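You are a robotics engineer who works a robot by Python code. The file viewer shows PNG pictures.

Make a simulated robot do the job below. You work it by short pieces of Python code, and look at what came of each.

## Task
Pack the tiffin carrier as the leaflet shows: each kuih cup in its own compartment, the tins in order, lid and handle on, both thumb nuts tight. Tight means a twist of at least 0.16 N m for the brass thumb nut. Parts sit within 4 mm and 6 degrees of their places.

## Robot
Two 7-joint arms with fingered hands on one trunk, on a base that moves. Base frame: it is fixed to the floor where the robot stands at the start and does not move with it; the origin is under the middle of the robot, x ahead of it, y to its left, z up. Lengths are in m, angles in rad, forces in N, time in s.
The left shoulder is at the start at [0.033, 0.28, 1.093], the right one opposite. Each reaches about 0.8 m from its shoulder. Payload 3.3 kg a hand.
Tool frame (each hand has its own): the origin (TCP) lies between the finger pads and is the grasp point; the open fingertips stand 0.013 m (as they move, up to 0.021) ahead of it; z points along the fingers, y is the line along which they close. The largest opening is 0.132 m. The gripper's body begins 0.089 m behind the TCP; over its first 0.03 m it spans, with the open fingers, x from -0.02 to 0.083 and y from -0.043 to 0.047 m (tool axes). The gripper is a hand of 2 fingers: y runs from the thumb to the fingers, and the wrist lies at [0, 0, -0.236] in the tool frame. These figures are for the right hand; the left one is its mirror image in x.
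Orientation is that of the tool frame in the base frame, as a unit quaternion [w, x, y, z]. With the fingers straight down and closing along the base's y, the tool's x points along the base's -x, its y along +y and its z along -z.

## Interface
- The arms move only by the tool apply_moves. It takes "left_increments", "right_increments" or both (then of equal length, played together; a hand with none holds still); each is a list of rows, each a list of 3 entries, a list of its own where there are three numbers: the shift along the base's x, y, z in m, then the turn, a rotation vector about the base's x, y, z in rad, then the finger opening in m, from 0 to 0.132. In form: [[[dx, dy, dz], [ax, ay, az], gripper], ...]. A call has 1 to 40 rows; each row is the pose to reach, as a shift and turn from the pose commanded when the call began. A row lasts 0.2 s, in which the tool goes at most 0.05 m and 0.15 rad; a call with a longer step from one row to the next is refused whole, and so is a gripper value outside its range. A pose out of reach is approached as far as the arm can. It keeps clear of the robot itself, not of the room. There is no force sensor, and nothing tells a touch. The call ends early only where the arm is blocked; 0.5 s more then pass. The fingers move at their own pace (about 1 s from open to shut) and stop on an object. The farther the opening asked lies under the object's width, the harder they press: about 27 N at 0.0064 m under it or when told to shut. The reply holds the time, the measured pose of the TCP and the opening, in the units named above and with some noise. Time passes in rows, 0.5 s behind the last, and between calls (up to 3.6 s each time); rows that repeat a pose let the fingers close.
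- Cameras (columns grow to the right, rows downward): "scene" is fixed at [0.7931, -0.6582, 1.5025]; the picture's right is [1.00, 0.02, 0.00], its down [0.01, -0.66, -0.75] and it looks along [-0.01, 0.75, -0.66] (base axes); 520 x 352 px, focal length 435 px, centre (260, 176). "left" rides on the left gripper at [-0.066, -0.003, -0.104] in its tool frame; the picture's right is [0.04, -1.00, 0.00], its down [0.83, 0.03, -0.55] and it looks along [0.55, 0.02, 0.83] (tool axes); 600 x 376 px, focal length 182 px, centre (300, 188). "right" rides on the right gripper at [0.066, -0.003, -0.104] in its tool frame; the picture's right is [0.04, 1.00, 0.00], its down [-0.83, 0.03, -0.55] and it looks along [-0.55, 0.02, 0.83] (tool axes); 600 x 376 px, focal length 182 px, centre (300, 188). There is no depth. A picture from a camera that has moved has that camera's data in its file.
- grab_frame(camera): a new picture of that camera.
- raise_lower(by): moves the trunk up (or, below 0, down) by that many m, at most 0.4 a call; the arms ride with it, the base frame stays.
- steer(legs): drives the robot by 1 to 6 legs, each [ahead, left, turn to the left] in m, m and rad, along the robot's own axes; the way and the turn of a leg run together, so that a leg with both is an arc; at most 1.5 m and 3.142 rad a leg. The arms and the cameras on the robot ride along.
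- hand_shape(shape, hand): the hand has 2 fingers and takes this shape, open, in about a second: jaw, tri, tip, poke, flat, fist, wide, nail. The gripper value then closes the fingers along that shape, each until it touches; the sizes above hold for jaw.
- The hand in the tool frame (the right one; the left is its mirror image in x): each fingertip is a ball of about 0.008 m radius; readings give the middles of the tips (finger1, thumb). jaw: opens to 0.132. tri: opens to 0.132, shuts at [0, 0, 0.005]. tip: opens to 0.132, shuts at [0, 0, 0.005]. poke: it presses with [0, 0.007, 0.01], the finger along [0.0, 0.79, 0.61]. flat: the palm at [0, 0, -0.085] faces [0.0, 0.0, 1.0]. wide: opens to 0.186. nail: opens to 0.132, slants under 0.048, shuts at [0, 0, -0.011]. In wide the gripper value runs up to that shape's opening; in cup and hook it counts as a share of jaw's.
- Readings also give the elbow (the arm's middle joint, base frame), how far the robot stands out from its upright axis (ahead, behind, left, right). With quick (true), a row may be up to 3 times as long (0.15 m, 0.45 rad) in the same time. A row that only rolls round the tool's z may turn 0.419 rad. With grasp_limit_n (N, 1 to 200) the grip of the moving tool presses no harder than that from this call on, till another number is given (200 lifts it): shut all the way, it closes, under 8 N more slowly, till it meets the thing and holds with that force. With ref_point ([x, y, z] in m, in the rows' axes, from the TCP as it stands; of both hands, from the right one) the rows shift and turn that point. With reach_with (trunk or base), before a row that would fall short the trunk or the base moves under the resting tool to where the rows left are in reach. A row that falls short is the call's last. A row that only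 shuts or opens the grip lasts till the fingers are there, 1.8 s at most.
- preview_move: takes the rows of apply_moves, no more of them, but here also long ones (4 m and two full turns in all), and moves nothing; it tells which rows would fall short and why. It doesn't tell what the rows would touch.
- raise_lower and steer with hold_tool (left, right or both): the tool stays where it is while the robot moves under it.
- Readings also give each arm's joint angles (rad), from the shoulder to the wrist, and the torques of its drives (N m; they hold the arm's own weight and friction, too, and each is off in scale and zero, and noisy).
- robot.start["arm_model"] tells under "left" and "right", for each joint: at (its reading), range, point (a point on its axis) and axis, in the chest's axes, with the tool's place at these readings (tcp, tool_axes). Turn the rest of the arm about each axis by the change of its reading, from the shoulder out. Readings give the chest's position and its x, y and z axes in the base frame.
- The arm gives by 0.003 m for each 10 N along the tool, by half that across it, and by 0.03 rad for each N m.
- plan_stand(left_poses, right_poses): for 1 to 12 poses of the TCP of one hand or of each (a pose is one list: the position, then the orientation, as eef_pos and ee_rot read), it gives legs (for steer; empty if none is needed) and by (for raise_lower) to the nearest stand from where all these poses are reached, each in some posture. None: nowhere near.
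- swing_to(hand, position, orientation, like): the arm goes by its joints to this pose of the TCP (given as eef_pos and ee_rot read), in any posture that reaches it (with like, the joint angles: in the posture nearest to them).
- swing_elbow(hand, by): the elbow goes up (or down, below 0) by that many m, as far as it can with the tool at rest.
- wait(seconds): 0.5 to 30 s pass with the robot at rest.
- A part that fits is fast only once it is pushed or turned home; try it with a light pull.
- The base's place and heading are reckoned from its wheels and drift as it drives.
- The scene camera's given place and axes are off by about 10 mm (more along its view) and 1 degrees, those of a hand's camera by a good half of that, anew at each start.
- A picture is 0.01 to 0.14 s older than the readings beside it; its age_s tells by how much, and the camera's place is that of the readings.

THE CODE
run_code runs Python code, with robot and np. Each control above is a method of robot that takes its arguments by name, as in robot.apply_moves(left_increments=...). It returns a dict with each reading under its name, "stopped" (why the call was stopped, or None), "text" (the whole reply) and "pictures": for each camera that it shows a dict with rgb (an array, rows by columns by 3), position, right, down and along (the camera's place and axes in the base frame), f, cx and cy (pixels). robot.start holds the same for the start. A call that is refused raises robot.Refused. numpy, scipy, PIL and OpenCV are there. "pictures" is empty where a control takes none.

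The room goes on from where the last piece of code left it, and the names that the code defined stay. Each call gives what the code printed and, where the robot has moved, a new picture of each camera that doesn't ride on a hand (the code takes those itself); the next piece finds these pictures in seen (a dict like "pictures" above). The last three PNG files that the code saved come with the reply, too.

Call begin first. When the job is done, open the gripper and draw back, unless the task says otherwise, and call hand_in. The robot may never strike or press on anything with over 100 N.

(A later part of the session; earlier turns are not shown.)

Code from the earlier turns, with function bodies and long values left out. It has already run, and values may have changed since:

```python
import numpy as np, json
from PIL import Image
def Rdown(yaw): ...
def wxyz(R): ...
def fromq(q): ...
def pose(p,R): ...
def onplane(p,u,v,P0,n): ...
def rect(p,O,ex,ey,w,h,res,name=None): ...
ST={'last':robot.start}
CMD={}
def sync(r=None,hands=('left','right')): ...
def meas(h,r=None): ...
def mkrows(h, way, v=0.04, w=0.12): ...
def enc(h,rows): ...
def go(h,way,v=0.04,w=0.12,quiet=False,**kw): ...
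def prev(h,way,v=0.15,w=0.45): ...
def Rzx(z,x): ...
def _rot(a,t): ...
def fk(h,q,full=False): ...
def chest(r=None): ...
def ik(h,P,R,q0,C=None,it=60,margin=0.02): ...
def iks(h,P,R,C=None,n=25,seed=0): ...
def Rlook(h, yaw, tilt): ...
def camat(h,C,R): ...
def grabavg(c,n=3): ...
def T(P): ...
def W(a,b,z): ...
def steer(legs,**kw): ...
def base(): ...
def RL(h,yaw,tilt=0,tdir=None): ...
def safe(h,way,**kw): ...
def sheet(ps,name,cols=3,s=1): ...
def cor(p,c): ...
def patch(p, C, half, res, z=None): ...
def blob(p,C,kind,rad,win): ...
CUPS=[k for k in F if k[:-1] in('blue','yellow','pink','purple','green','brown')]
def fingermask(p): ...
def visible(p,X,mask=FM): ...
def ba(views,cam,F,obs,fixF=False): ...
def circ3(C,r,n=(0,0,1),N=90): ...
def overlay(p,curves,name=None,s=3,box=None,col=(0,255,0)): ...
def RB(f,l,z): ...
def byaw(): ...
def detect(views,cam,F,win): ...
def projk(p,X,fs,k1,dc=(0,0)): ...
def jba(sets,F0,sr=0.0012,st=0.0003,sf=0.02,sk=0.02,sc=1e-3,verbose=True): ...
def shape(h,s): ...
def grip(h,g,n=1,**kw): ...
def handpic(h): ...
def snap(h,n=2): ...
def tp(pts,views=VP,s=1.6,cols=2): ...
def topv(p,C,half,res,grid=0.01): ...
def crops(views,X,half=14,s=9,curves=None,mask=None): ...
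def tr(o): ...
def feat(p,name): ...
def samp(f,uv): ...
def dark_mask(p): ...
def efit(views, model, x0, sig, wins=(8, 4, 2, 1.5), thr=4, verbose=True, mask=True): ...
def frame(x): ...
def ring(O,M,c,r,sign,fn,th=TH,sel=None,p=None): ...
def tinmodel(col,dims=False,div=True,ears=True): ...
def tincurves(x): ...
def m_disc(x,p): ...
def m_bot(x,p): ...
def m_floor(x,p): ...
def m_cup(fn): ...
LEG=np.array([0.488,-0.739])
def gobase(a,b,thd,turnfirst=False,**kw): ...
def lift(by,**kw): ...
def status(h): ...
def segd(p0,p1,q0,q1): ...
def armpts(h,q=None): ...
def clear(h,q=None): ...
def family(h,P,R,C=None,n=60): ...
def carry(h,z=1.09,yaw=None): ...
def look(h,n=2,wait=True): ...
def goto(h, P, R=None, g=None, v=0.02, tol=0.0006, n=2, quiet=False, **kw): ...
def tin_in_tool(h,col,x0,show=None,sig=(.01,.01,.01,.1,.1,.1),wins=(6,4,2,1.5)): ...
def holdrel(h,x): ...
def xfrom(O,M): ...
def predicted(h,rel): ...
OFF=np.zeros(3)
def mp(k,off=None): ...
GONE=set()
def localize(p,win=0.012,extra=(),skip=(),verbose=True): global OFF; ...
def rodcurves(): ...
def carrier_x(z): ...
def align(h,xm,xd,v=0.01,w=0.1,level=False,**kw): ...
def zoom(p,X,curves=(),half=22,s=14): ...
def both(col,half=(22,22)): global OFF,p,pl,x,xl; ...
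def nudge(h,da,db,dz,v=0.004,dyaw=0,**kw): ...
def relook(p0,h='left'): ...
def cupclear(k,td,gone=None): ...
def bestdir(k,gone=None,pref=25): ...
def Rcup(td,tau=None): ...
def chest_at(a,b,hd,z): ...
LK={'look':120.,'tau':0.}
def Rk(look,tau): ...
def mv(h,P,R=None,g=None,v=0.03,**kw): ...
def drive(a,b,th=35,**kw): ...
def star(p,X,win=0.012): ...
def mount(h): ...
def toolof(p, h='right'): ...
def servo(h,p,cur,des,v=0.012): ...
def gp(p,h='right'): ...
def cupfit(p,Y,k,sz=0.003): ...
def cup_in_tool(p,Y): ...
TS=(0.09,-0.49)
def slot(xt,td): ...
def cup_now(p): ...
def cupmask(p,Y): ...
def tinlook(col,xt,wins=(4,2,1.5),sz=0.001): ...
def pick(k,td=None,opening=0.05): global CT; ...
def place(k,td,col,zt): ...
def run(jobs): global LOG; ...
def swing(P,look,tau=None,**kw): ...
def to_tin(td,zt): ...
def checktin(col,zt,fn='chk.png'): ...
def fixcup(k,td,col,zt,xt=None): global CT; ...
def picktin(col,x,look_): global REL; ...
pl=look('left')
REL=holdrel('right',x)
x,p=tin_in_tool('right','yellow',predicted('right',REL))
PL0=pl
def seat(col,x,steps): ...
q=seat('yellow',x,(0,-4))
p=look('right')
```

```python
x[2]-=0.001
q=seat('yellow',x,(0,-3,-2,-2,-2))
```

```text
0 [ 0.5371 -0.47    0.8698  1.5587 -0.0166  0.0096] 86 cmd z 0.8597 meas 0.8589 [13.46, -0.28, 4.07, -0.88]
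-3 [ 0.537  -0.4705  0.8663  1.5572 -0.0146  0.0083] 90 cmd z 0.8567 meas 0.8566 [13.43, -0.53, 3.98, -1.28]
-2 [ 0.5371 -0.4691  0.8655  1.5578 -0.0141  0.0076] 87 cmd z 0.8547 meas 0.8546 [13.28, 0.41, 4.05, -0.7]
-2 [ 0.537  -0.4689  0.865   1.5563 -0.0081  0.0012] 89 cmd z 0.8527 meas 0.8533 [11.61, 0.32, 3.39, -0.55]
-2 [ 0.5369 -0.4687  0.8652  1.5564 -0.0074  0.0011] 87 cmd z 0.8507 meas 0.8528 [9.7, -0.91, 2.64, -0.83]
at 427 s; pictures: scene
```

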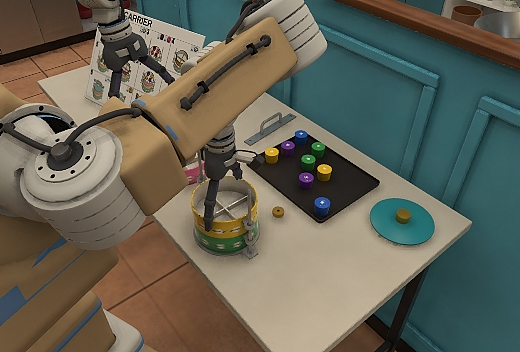

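```python
def releasetin(col,z):
    nudge('right',0,0,2.5,v=0.002)
    grip('right',0.145,quiet=True);grip('right',0.165,quiet=True)
    nudge('right',0,0,50,v=0.012)
    p=look('right');xg,_=efit([p],tinmodel(col),carrier_x(z),[.005,.005,.005,.05,.05,.05],wins=(4,2,1.5));print(xg)
    a=[zoom(p,mp([0.5346,-0.5498,z-0.008]),(),25,10),zoom(p,mp([0.5347,-0.375,z-0.008]),(),25,10)]
    P=CMD['right'][0].copy();P[2]=1.01;mv('right',P,v=0.025)
    p=look('right');localize(p,0.005);xg,_=efit([p],tinmodel(col),xg,[.005,.005,.005,.05,1e-5,1e-5],wins=(4,2,1.5));print(xg,carrier_x(0))
    q=relook(PL0);sheet(a+[overlay(q,[],s=4,box=(240,135,365,260))],'o.png',3)
releasetin('yellow',0.861)
```

```text
fit n 156 inl 148 med px 0.13 
[ 0.5345 -0.4728  0.8598  1.557   0.0101  0.0104]
OFF [ 0.0008 -0.0086 -0.0104] n 5 res [0.1 0.1 0.1 0.3 0.8]
fit n 164 inl 138 med px 0.27 
[ 0.5342 -0.4715  0.8624  1.5567  0.0101  0.0104] [ 0.5354 -0.471   0.      1.5598  0.      0.    ]
at 433 s; pictures: scene, o.png
```

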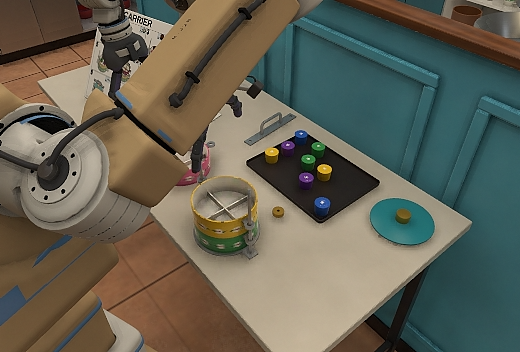

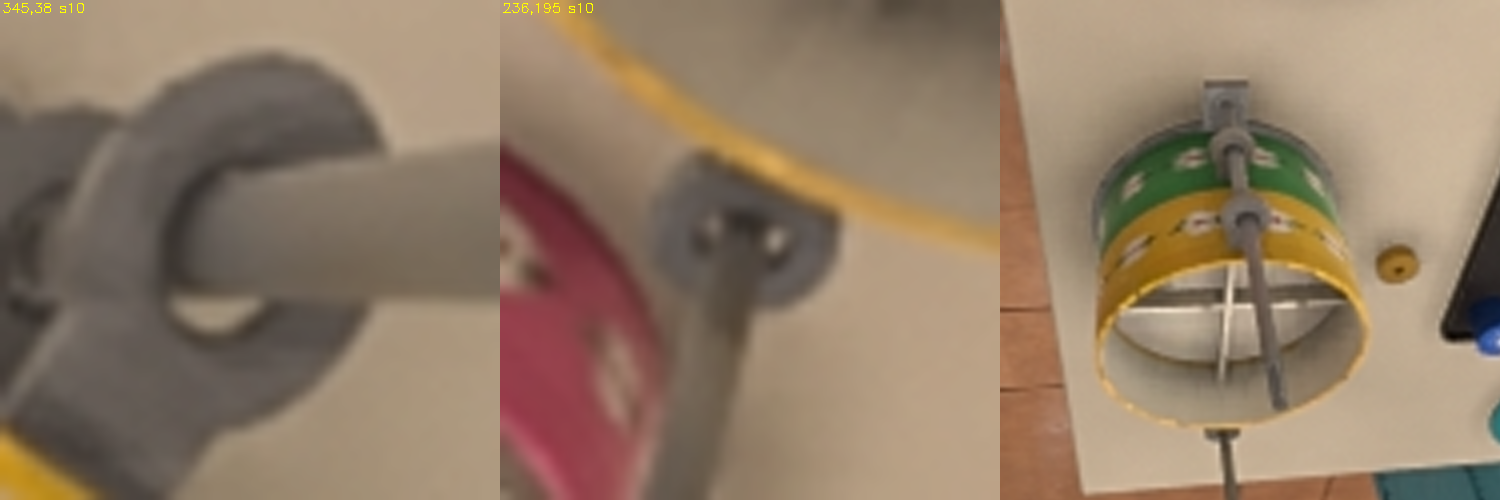

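```python
def looknow():
    d=T(CMD['right'][1].apply([-1,0,0]));l=np.degrees(np.arctan2(d[1],d[0]));LK['look']=LK['look']+(l-LK['look']+180)%360-180
shape('right','jaw');grip('right',0.05,quiet=True);carry('left')
drive(*TS,35);looknow();print(LK)
ZY=0.8605
run([('purple2',45,'yellow',ZY),('green2',-45,'yellow',ZY)])
```

```text
left at [0.3649 0.1475 1.0913] err mm [-1.9 -0.5  1.3] rot err [-0.005 -0.005  0.004] w 0.1318 t 438.4
base a,b,th [ 0.0981 -0.5038] 0.614 stopped None t 440.4
{'look': np.float64(134.2188899077339), 'tau': 0.0}
base a,b,th [ 0.1509 -0.4657] 0.619 stopped None t 446.5
purple2 td 25 stand [ 0.15  -0.458] err [ 0.5 -0.  -0.9] w 0.0303 0.0303 CT [ 2.5 -0.8 -0. ] edge [2.1 0.8 0.7] 35
base a,b,th [ 0.0856 -0.4963] 0.613 stopped None t 463.6
purple2 placed td 45 held err [ 0.6 -0.6 -0.2] final mm [ 0.8 -0.5  0. ] edge [ 0.8 -0.8 -2.8] tin [ 0.5345 -0.4746  0.8604  1.5563] 123 t 474.1
base a,b,th [ 0.2244 -0.4625] 0.606 stopped None t 479.5
green2 td 60 stand [ 0.215 -0.449] err [0.7 1.2 2.5] w 0.0291 0.029 CT [ 1.7 -1.1 -1. ] edge [0.9 0.7 0. ] 35
base a,b,th [ 0.0874 -0.5027] 0.605 stopped None t 499.3
green2 placed td -45 held err [ 0.  -0.2  0.2] final mm [ 0.3 -0.1  0. ] edge [-0.   0.1 -3. ] tin [ 0.5344 -0.4747  0.8605  1.5567] 117 t 509.6
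at 510 s; pictures: scene, o.png
```

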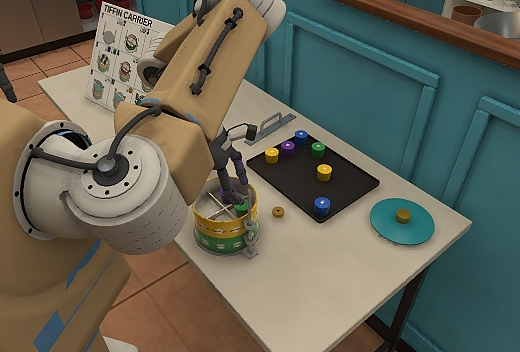

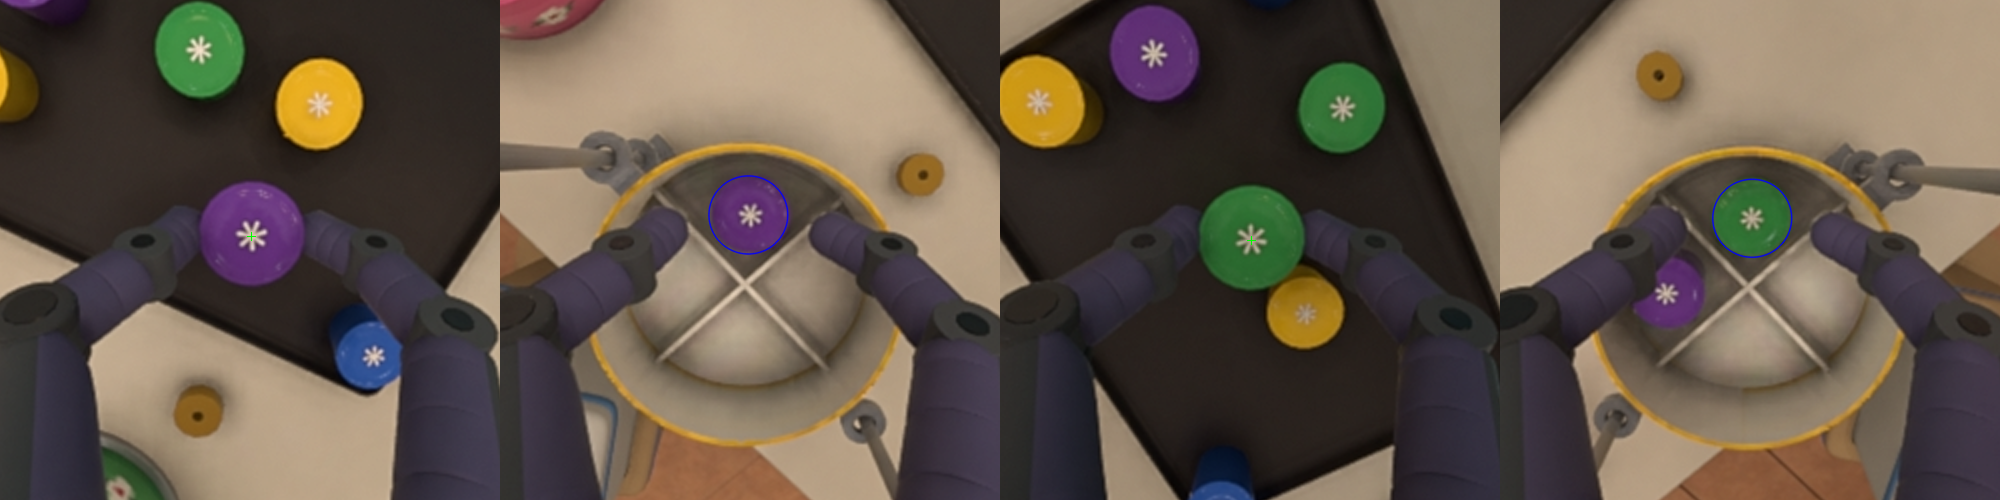

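```python
run([('green1',135,'yellow',ZY),('purple1',-135,'yellow',ZY)])
checktin('yellow',ZY)
```

```text
base a,b,th [ 0.2182 -0.3963] 0.598 stopped None t 516.2
green1 td 25 stand [ 0.215 -0.388] err [-0.4 -1.  -0.6] w 0.03 0.03 CT [ 1.5 -0.3 -0.8] edge [0.6 0.7 0.9] 34
base a,b,th [ 0.0914 -0.5048] 0.611 stopped None t 542.0
green1 placed td 135 held err [-0.3 -0.9  0.3] final mm [-0.2 -0.7  0. ] edge [ 0.1 -1.1 -3.3] tin [ 0.5331 -0.476   0.8599  1.5556] 109 t 552.5
base a,b,th [ 0.1999 -0.3471] 0.609 stopped None t 565.6
purple1 td 25 stand [ 0.202 -0.333] err [-0.4  0.7  0.3] w 0.0302 0.0302 CT [ 2.5 -1.8 -1.4] edge [ 1.8  0.4 -0.4] 36
base a,b,th [ 0.0973 -0.5028] 0.606 stopped None t 588.4
purple1 placed td -135 held err [-0.7  0.8  0.3] final mm [-0.8  0.7  0. ] edge [-0.4  1.1 -3.4] tin [ 0.5343 -0.4768  0.8603  1.5535] 112 t 600.1
45 [ 1.4 -0.1  0. ] 54.0 [117  66 130]
-45 [0.5 0.2 0. ] 43.9 [ 74 132  74]
-135 [-0.9  0.7  0. ] 48.1 [ 96  46 114]
135 [-0.  -0.2  0. ] 44.1 [ 62 136  64]
[ 0.5343 -0.4768  0.8603  1.5558  0.     -0.    ]
at 601 s; pictures: scene, o.png, chk.png
```

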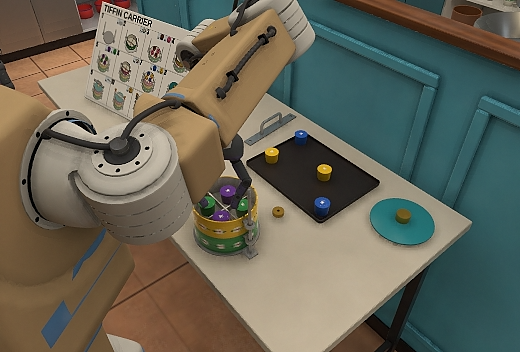

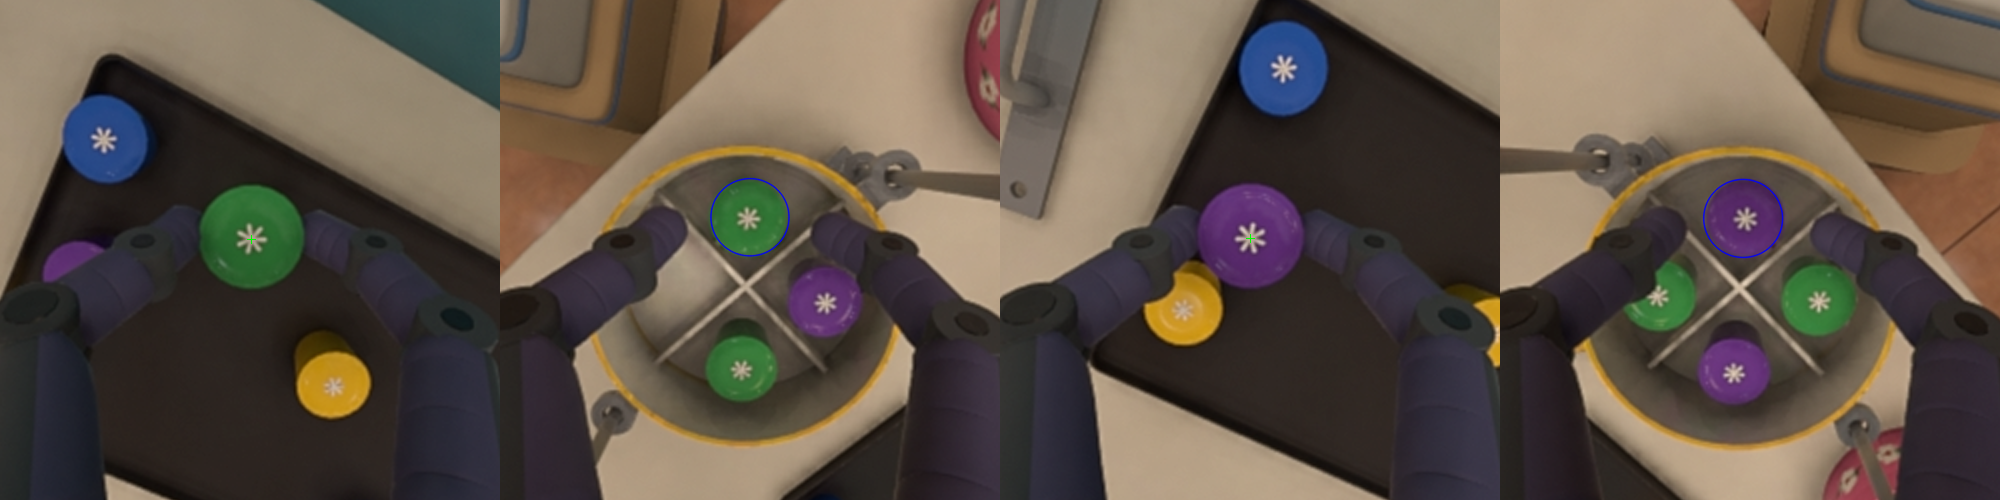

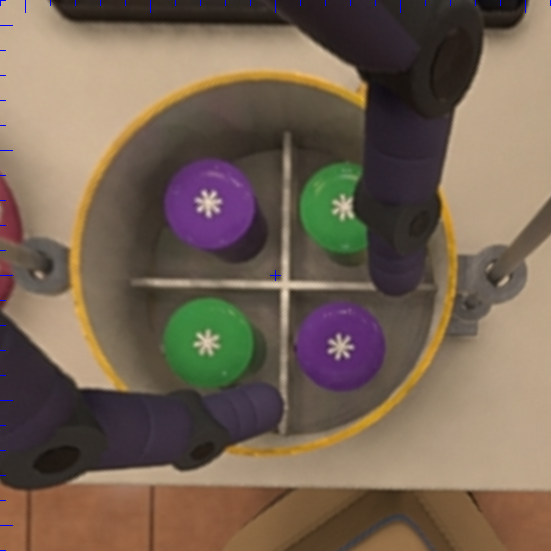

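```python
P=CMD['right'][0].copy();P[2]=1.01;mv('right',P,v=0.025)
swing(RB(0.38,-0.20,1.03),42,0)
drive(0.145,-0.165,20);looknow();print(LK)
shape('right','wide');grip('right',0.168,quiet=True)
mv('right',mp('pnk')+[0,0,0.2]);status('right')
p=look('right');xp,i=efit([p],tinmodel('pink'),[*T(mp('pnk')),-0.047+OFF[2],0,0],[.02,.02,.003,.1,1e-5,1e-5],wins=(8,4,2,1.5));print(xp,T(mp('pnk')))
overlay(p,tincurves(xp),'o.png',s=2);
```

```text
base a,b,th [ 0.1444 -0.173 ] 0.349 stopped None t 606.8
{'look': np.float64(26.833609660974645), 'tau': 0.0}
right tcp [ 0.5767 -0.2327  1.0096] elbow [ 0.5144 -0.4282  1.3672] q [2.187, 0.394, -2.072, 1.843, -1.182, 0.454, 1.279] w 0.1683
fit n 166 inl 140 med px 0.30 
[ 0.5794 -0.2267  0.8093 -0.0699  0.      0.    ] [ 0.5748 -0.2316  0.8075]
at 611 s; pictures: scene, o.png
```

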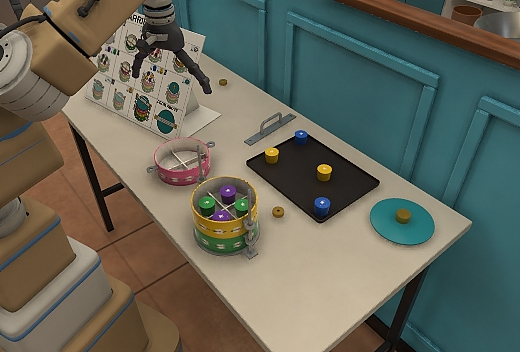

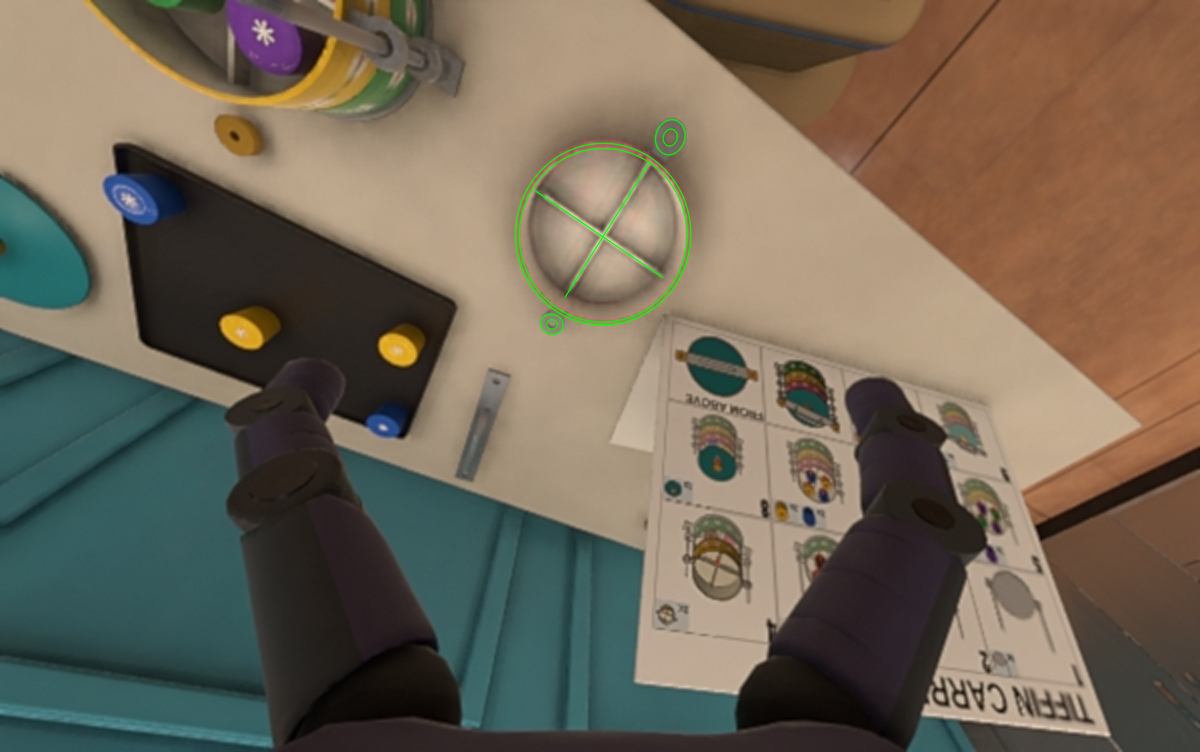

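```python
servo('right',p,toolof(p)[0],W(xp[0],xp[1],0.87),v=0.025);print(clear('right'))
xp[2]=0.8075
x=picktin('pink',xp,np.degrees(xp[3])+30);print(clear('right'))
```

```text
{'leaf': [np.float64(0.46), np.float64(0.244), np.float64(0.141)], 'rods': [np.float64(0.319), np.float64(0.218), np.float64(0.152)]}
before closing [-0.1 -0.  -0.8]
fit n 147 inl 142 med px 0.16 
tin [ 0.5787 -0.2247  0.836  -0.0739  0.0008 -0.0044] in tool mm [ 0.7  2.9 -7.4] w 0.1325 [[-0.0001, 0.0768, 0.0039], [-0.0006, -0.0757, 0.0043]]
{'leaf': [np.float64(0.435), np.float64(0.225), np.float64(0.124)], 'rods': [np.float64(0.293), np.float64(0.193), np.float64(0.155)]}
at 623 s; pictures: scene, o.png
```

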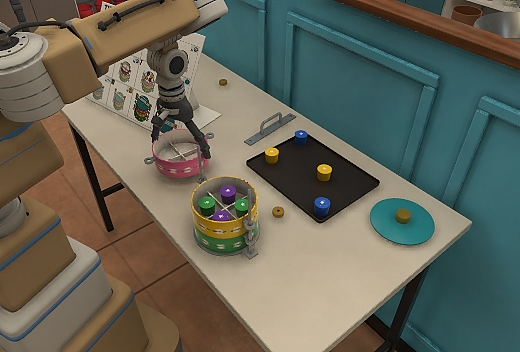

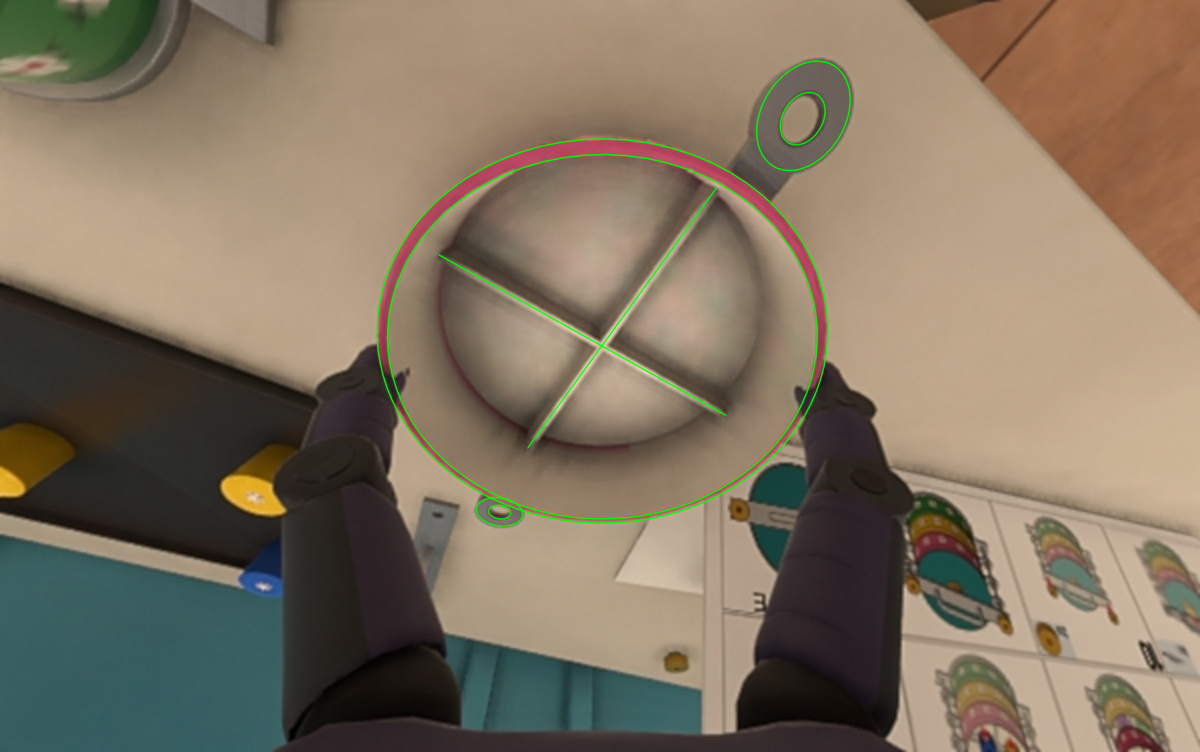

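```python
P=CMD['right'][0].copy();P[2]=1.035;mv('right',P,v=0.025)
drive(0.12,-0.43,20);looknow()
c=carrier_x(0);swing(W(c[0],c[1],1.03),np.degrees(c[3])+30,0,v=0.025,w=0.1)
r=safe('left',[(mp([0.50,-0.236,1.0]),RL('left',-85,12,-50),None)],w=0.15)
x,p=tin_in_tool('right','pink',predicted('right',REL));REL=holdrel('right',x)
localize(p,0.012)
pl=look('left')
sheet([overlay(p,rodcurves()+tincurves(x)+[mp(k) for k in CUPS+['nut1'] if k not in GONE],s=2.5,box=(50,0,450,300)),overlay(pl,rodcurves()+[mp(k) for k in CUPS+['nut1'] if k not in GONE],s=3.75,box=(240,100,490,300))[:750]],'o.png',2) if False else None
a=overlay(p,rodcurves()+tincurves(x)+[mp(k) for k in CUPS+['nut1'] if k not in GONE],s=2.5,box=(50,0,450,300));b=overlay(pl,rodcurves()+[mp(k) for k in CUPS+['nut1'] if k not in GONE],s=3.75,box=(240,100,490,300))
Image.fromarray(np.hstack([a,b[:750]])).save('o.png')
```

```text
base a,b,th [ 0.1194 -0.448 ] 0.349 stopped None t 627.5
left at [0.543  0.1395 1.0005] err mm [-0.5  1.3  0.5] rot err [ 0.002  0.001 -0.002] w 0.1318 t 634.4
fit n 140 inl 132 med px 0.12 
tin [ 0.5342 -0.4784  1.0373  1.5529  0.01    0.005 ] in tool mm [ 2.7  1.7 -6.7] w 0.1325 [[-0.0001, 0.0768, 0.0039], [-0.0006, -0.0748, 0.0041]]
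OFF [ 0.0014 -0.0151 -0.0263] n 3 res [0.  0.4 0.5]
at 635 s; pictures: scene, o.png
```

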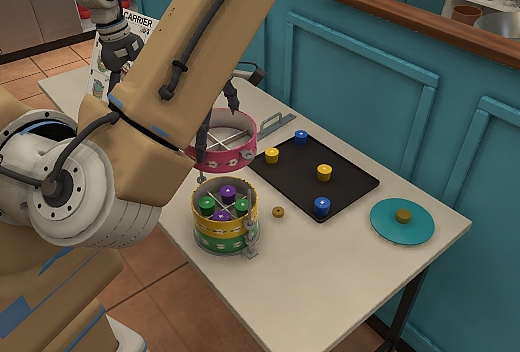

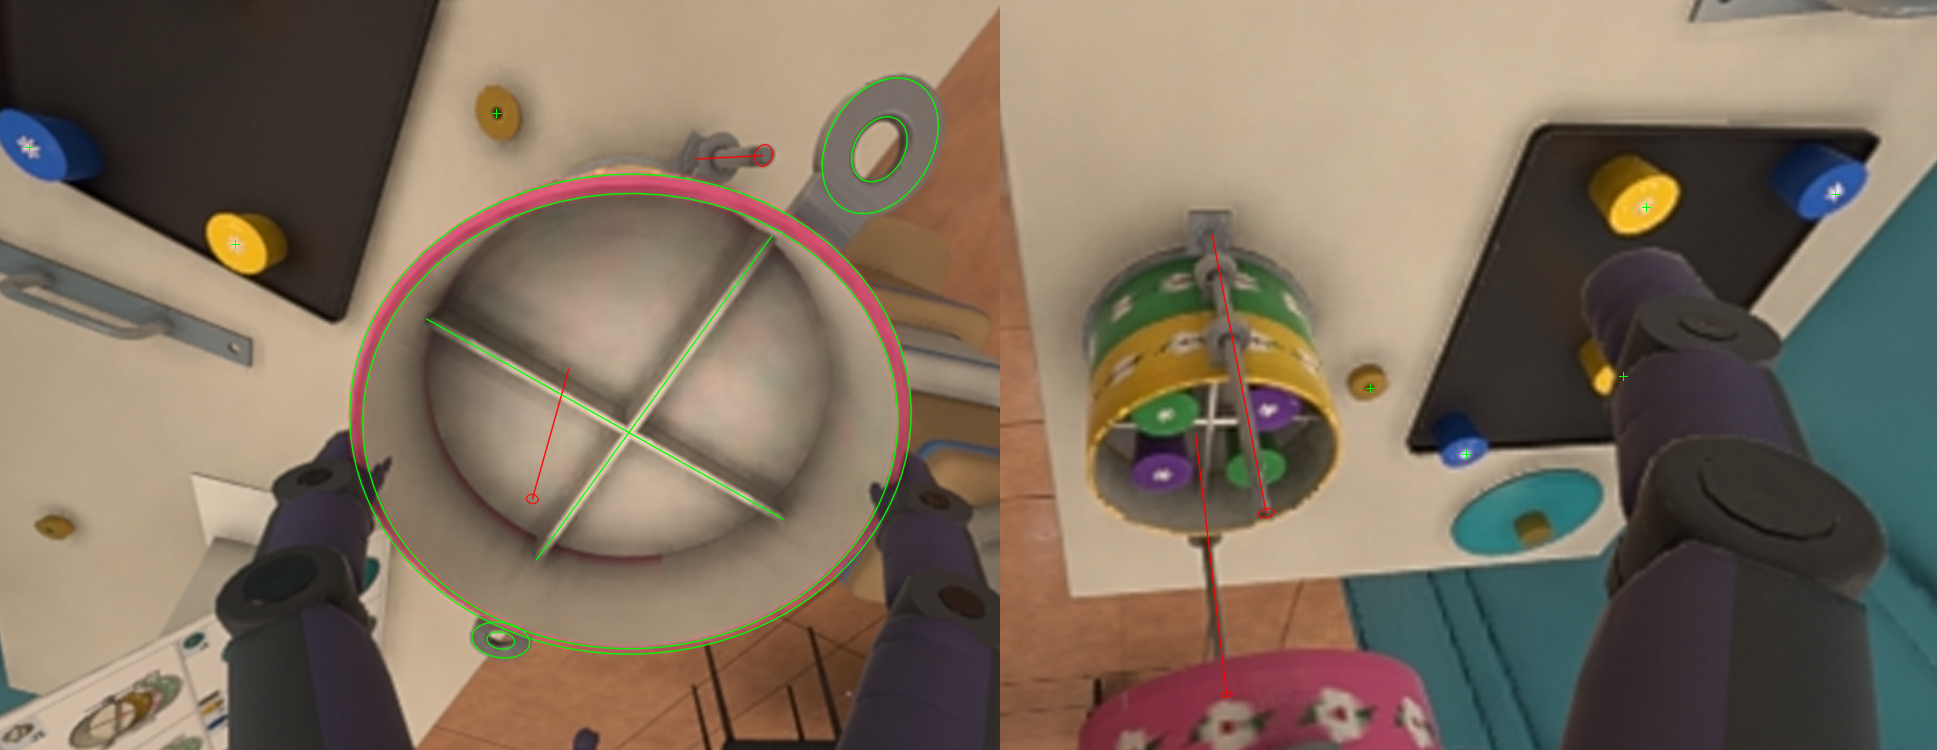

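```python
def both(col):
    global x,p,pl
    x,p=tin_in_tool('right',col,predicted('right',REL));cr=carrier_x(x[2]);print('R: tin-carrier mm',np.round((x[:2]-cr[:2])*1000,1),'yaw mrad',round(((x[3]-cr[3]+np.pi/2)%np.pi-np.pi/2)*1000,1))
    pl=snap('left')
    sheet([zoom(p,mp('rodR'),rodcurves()+tincurves(x),26,10),zoom(p,mp('rodR'),(),26,10),zoom(pl,mp('rodL'),(),20,13)],'z.png',3)
align('right',x,carrier_x(0.971),v=0.012)
both('pink')
```

```text
move mm [  1.9   0.9 -66.3] turn deg [-0.    0.01 -0.52]
fit n 145 inl 126 med px 0.15 
tin [ 0.5343 -0.4756  0.97    1.5415  0.0017  0.0061] in tool mm [-0.5  2.1 -5.4] w 0.1322 [[-0.0001, 0.0768, 0.0039], [-0.0006, -0.0748, 0.0041]]
R: tin-carrier mm [-1.8  1.9] yaw mrad -2.4
at 637 s; pictures: scene, z.png
```

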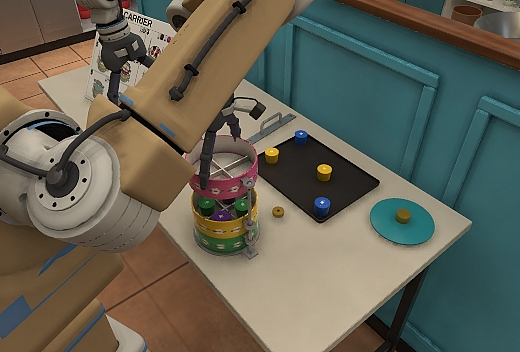

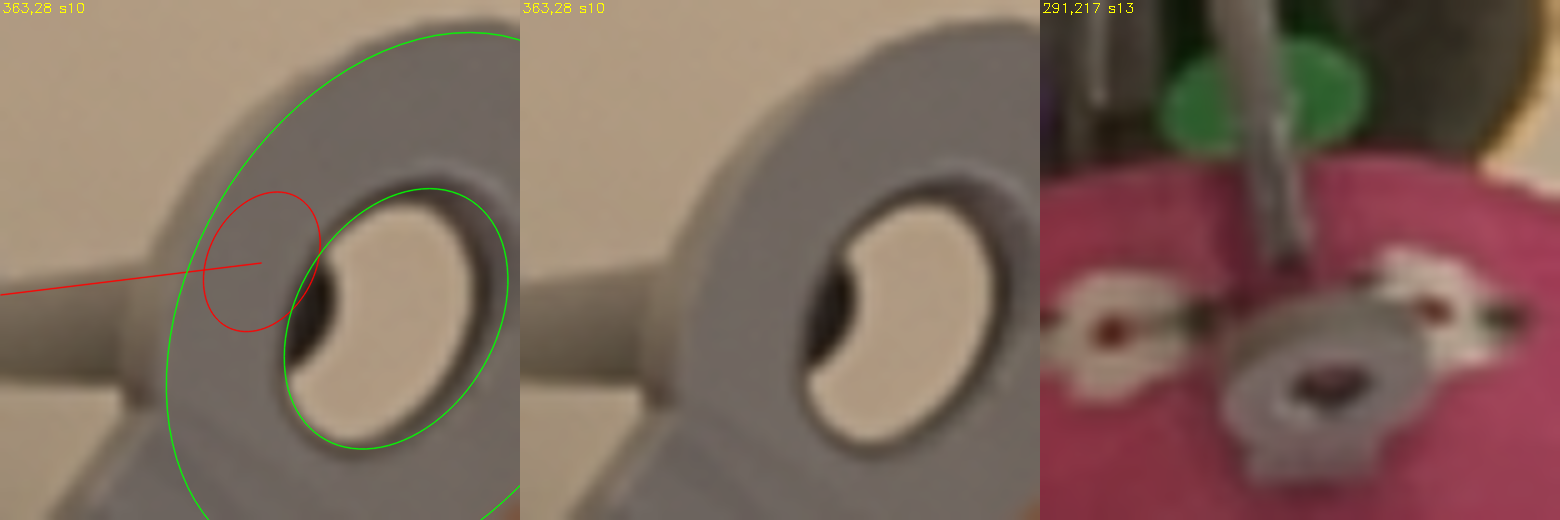

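```python
nudge('right',-0.7,0,-9,dyaw=0.45,v=0.003)
both('pink')
```

```text
fit n 143 inl 132 med px 0.15 
tin [ 0.5337 -0.478   0.9606  1.5518  0.0039  0.0069] in tool mm [ 2.2  3.5 -5.9] w 0.1322 [[-0.0001, 0.0768, 0.0039], [-0.0006, -0.0748, 0.0041]]
R: tin-carrier mm [-2.3 -0.5] yaw mrad 7.9
at 639 s; pictures: scene, z.png
```

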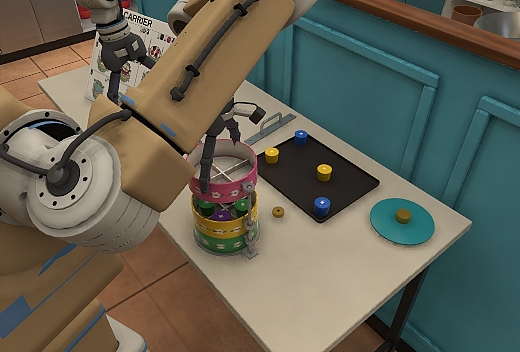

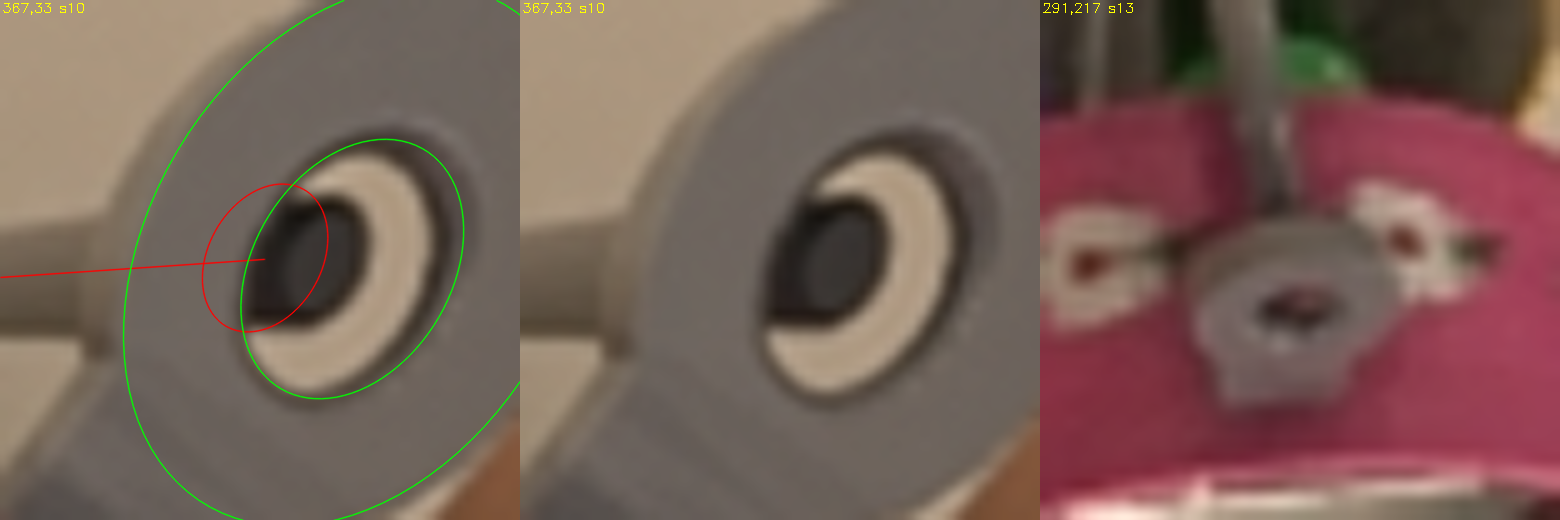

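```python
nudge('right',0,-0.3,-15,v=0.002)
both('pink')
```

```text
fit n 143 inl 132 med px 0.14 
tin [ 0.5338 -0.4763  0.946   1.5519  0.0054  0.0109] in tool mm [-0.8  2.3 -4.6] w 0.1322 [[-0.0001, 0.0768, 0.0039], [-0.0006, -0.0748, 0.0041]]
R: tin-carrier mm [-2.3  1.2] yaw mrad 8.0
at 641 s; pictures: scene, z.png
```

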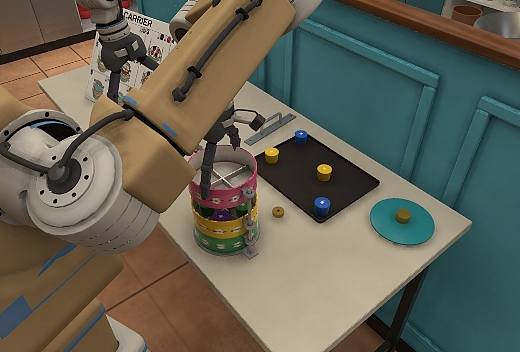

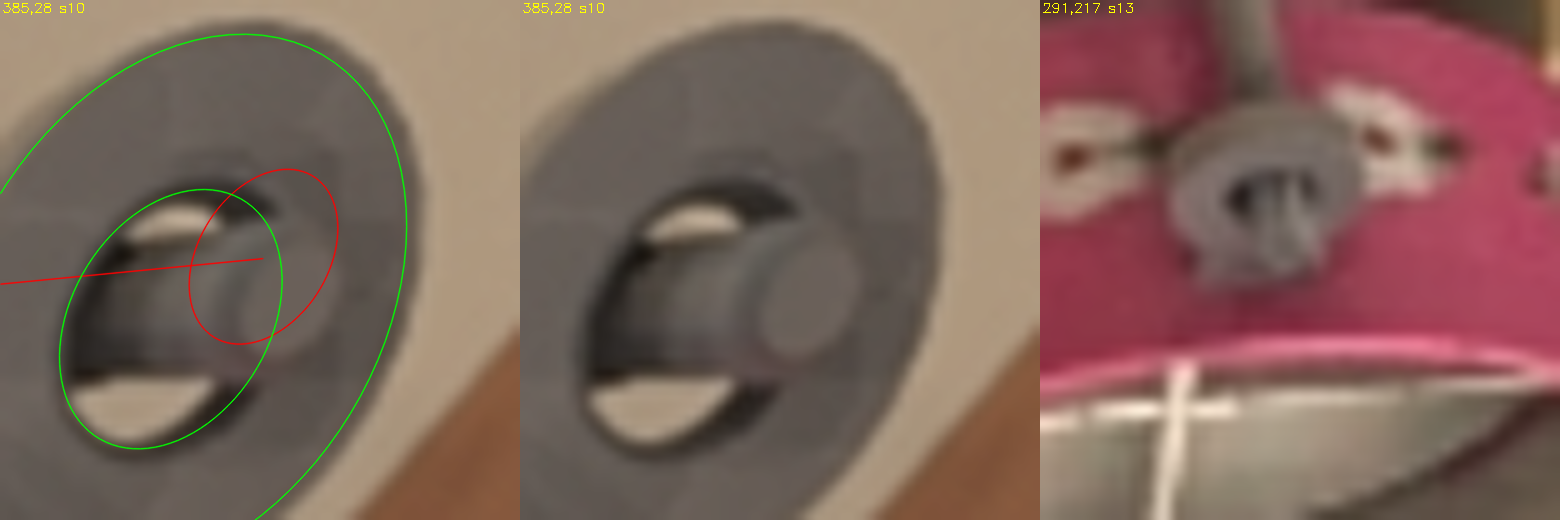

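```python
nudge('right',0.2,-0.5,-30,v=0.004)
x,p=tin_in_tool('right','pink',predicted('right',REL));PL0=pl;x[:2]-=[0.002,0.001]
q=seat('pink',x,(0,-4,-2,-2,-2))
p=look('right')
sheet([zoom(p,mp([0.5346,-0.5498,0.90]),(),40,8),overlay(q,[],s=5,box=(240,140,368,268))],'o.png',2)
```

```text
fit n 144 inl 124 med px 0.14 
tin [ 0.5335 -0.4787  0.917   1.55    0.0063  0.0076] in tool mm [ 1.1  3.9 -7.7] w 0.1319 [[-0.0001, 0.0768, 0.0039], [-0.0006, -0.0748, 0.0041]]
0 [ 0.5338 -0.4747  0.9181  1.5497 -0.0053  0.0023] 75 cmd z 0.9097 meas 0.9093 [13.53, 0.03, 4.06, -1.51]
-4 [ 0.5344 -0.4746  0.9142  1.5485 -0.0087  0.0012] 80 cmd z 0.9057 meas 0.9068 [13.48, 0.0, 4.19, -1.45]
-2 [ 0.5344 -0.4742  0.9122  1.5499  0.0095  0.006 ] 71 cmd z 0.9037 meas 0.9047 [13.09, -0.08, 4.41, -1.39]
-2 [ 0.5347 -0.4748  0.9103  1.554  -0.0077 -0.0004] 75 cmd z 0.9017 meas 0.9028 [13.36, 0.74, 3.71, -1.67]
-2 [ 0.535  -0.4746  0.9101  1.5529 -0.0088  0.0007] 74 cmd z 0.8997 meas 0.9025 [11.75, -0.03, 3.54, -1.79]
at 647 s; pictures: scene, o.png
```

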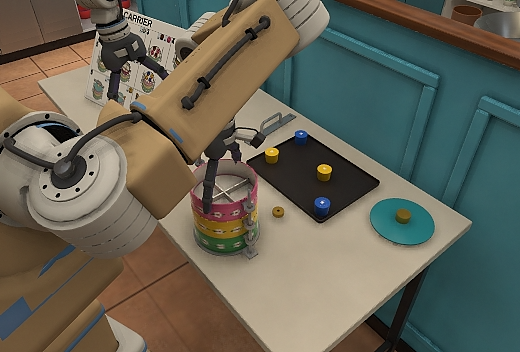

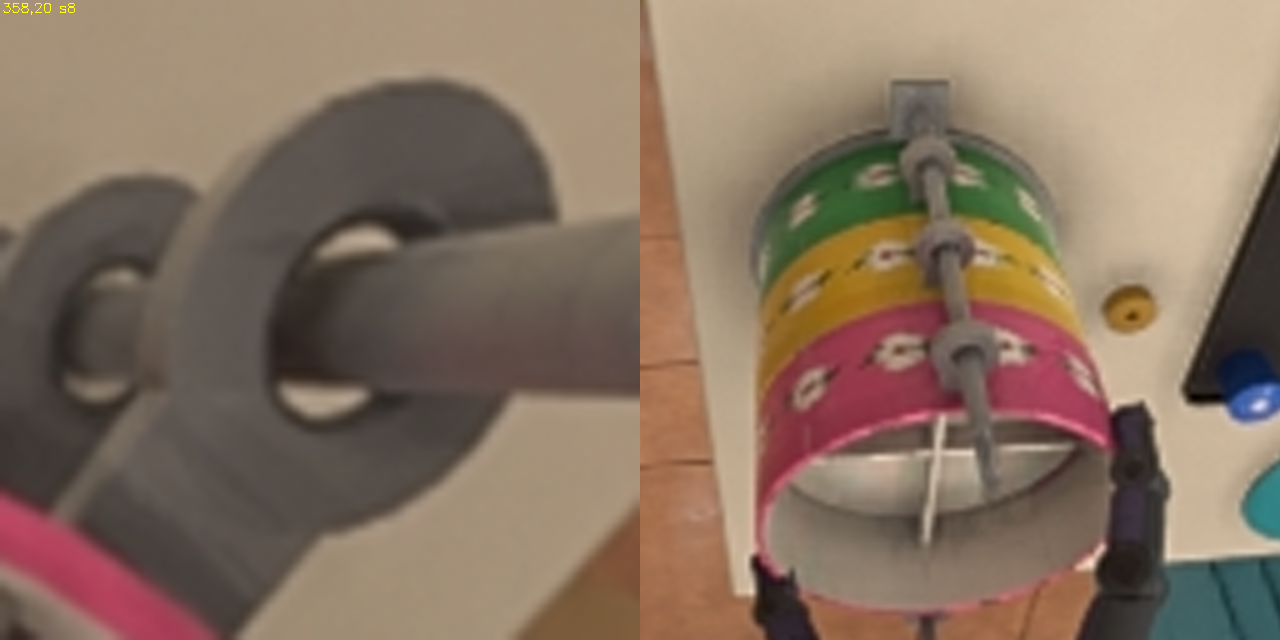

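```python
nudge('right',0,0,-1.2)
O0=OFF.copy();releasetin('pink',0.9085);print(O0,OFF)
```

```text
fit n 157 inl 143 med px 0.10 
[ 0.534  -0.4777  0.9086  1.5505  0.0058  0.0073]
OFF [-0.0012 -0.0155 -0.0257] n 3 res [0.  0.1 0.1]
fit n 156 inl 141 med px 0.18 
[ 0.5342 -0.4771  0.9084  1.552   0.0058  0.0073] [ 0.5334 -0.4779  0.      1.5445  0.      0.    ]
[ 0.0014 -0.0151 -0.0263] [-0.0012 -0.0155 -0.0257]
at 653 s; pictures: scene, o.png
```

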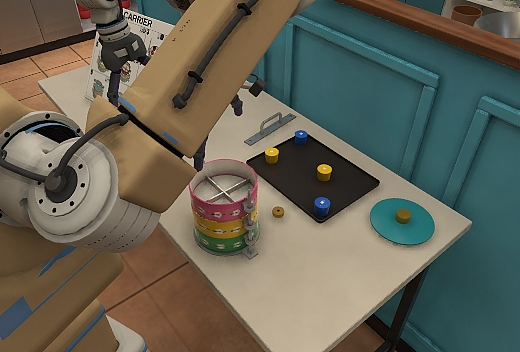

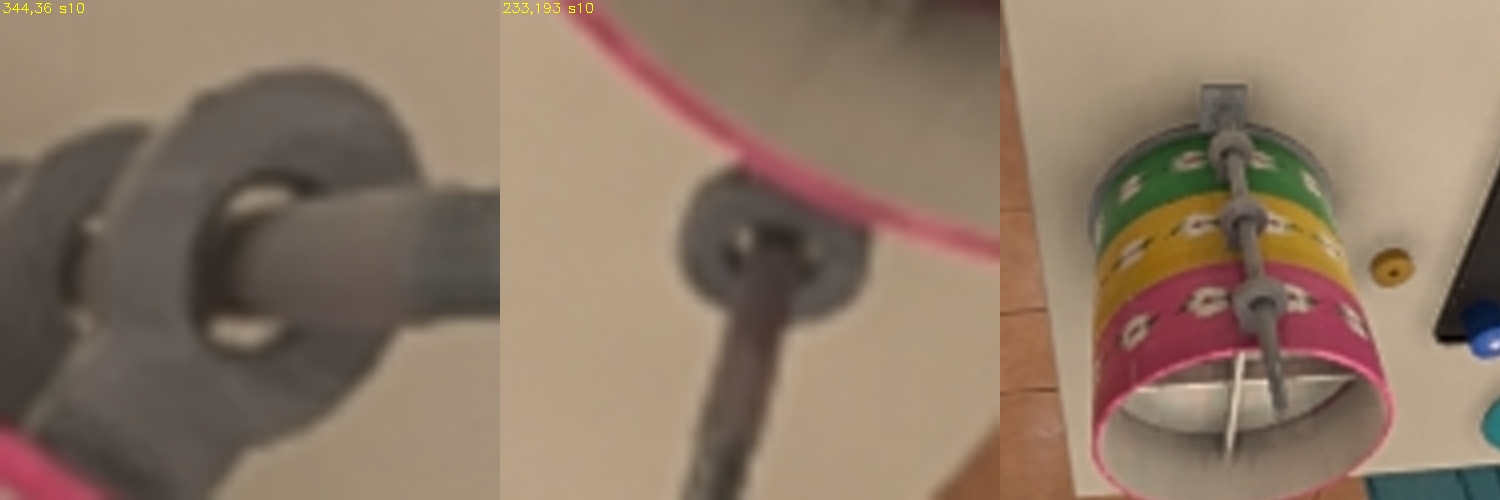

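```python
def drive(a,b,th=35,**kw):
    t=T(mp([a,b,0]));a0,b0,t0=base();th_=np.radians(th)+OFF[2]
    assert a<=0.232 and np.hypot(a-LEG[0],b-LEG[1])>0.365
    da,db=t[0]-a0,t[1]-b0;legs=[[da*np.cos(t0)+db*np.sin(t0),-da*np.sin(t0)+db*np.cos(t0),0]]
    if abs(th_-t0)>0.02: legs.append([0,0,th_-t0])
    legs=[l for l in legs if np.abs(l).max()>0.006]
    if legs:
        r=steer(legs,**kw)
        if r['stopped']: raise RuntimeError('drive stopped')
    looknow()
shape('right','jaw');grip('right',0.05,quiet=True);carry('left')
drive(*TS,35);print(LK)
ZP=0.9085
run([('blue2',45,'pink',ZP),('yellow2',-45,'pink',ZP)])
```

```text
left at [0.3785 0.1426 1.0894] err mm [-0.7  0.7 -0.6] rot err [-0.    -0.    -0.004] w 0.1318 t 658.3
base a,b,th [ 0.0879 -0.5001] 0.589 stopped None t 660.2
{'look': np.float64(133.1887533303469), 'tau': 0.0}
base a,b,th [ 0.113  -0.4625] 0.592 stopped None t 665.6
blue2 td 25 stand [ 0.119 -0.46 ] err [ 0.8 -0.5  2.2] w 0.0318 0.0313 CT [ 2.3 -1.5 -0.2] edge [1.7 0.8 1.7] 35
base a,b,th [ 0.0957 -0.4954] 0.591 stopped None t 683.8
blue2 placed td 45 held err [ 0.3 -0.4 -0.5] final mm [ 0.7 -0.1  0. ] edge [ 0.6 -0.5 -3.1] tin [ 0.534  -0.4766  0.9084  1.5525] 120 t 694.1
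base a,b,th [ 0.2015 -0.4636] 0.587 stopped None t 698.8
yellow2 td 25 stand [ 0.208 -0.46 ] err [-0.4 -0.2 -2.2] w 0.0324 0.032 CT [ 2.4 -0.8 -0.6] edge [ 2.   0.  -0.2] 35
base a,b,th [ 0.0875 -0.5012] 0.592 stopped None t 716.8
yellow2 placed td -45 held err [-0.3  0.1 -0.2] final mm [-0.1 -0.2  0. ] edge [-0.3 -0.1 -2.7] tin [ 0.534  -0.4778  0.9083  1.5516] 116 t 727.3
at 727 s; pictures: scene, o.png
```

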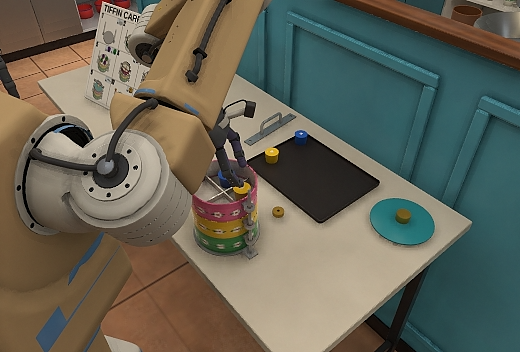

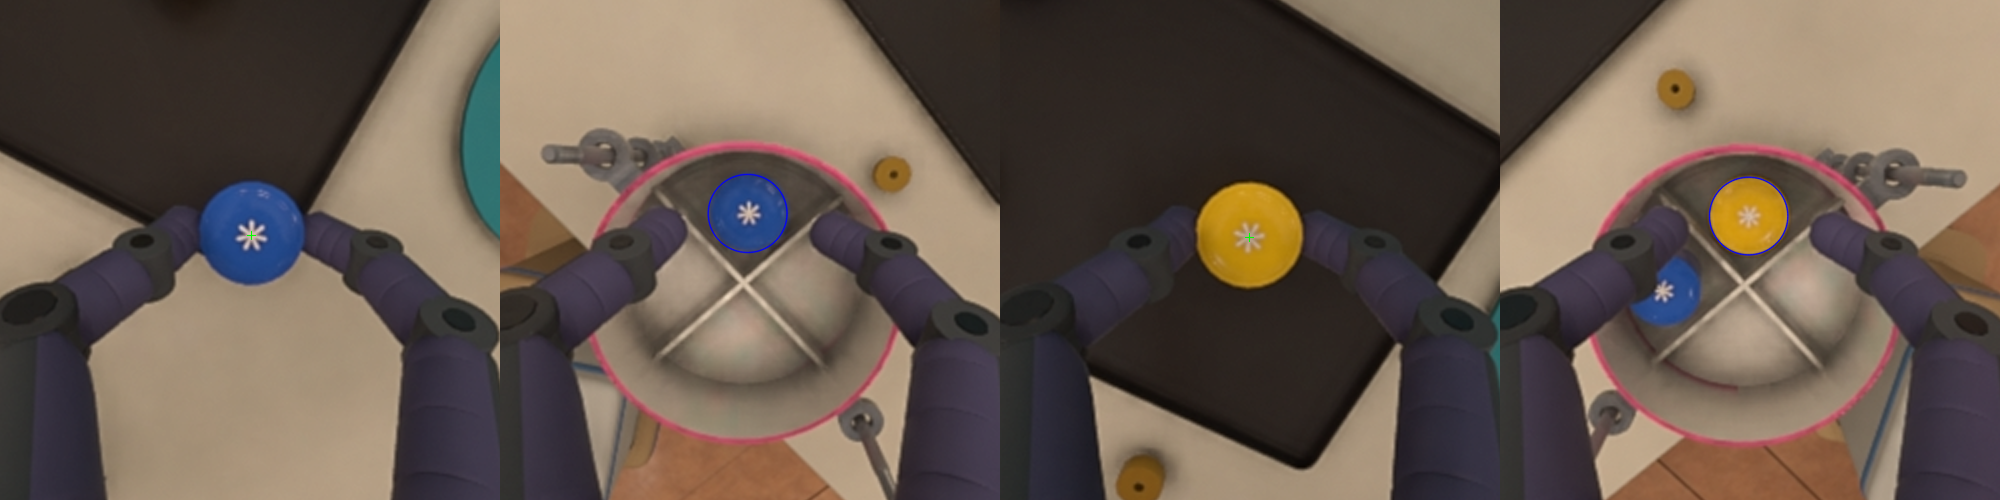

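```python
run([('yellow1',135,'pink',ZP),('blue1',-135,'pink',ZP)])
checktin('pink',ZP)
```

```text
base a,b,th [ 0.1536 -0.3337] 0.595 stopped None t 733.4
yellow1 td 25 stand [ 0.15  -0.327] err [-0.8 -1.  -1. ] w 0.0324 0.0324 CT [ 2.8 -0.9 -0.8] edge [ 2.2 -0.1 -0.2] 35
NOT MOVED: right hand would fall short: row 6 (row 6: joint 3, 5 at its end (1 is at the shoulder); short by 0.005 m and 0.122 rad; another posture of the arm reaches the last pose; with reach_with the robot looks for a place from which the rows are in reach)
Traceback (most recent call last):
  File "code62", line 33, in place
    to_tin(td,zt)
    ~~~~~~^^^^^^^
  File "code65", line 16, in to_tin
    swing(tgt,look_)
    ~~~~~^^^^^^^^^^^
  File "code65", line 6, in swing
    for i in range(1,n+1): swing0(P0+(np.array(P)-P0)*i/n,l0+(look-l0)*i/n,t0+(tau-t0)*i/n,**kw)
                           ~~~~~~^^^^^^^^^^^^^^^^^^^^^^^^^^^^^^^^^^^^^^^^^^^^^^^^^^^^^^^^^^^^^^^
  File "code57", line 10, in swing
    if r is None or r['stopped']: raise RuntimeError('swing failed')
                                  ^^^^^^^^^^^^^^^^^^^^^^^^^^^^^^^^^^
RuntimeError: swing failed
at 747 s; pictures: scene, o.png
```

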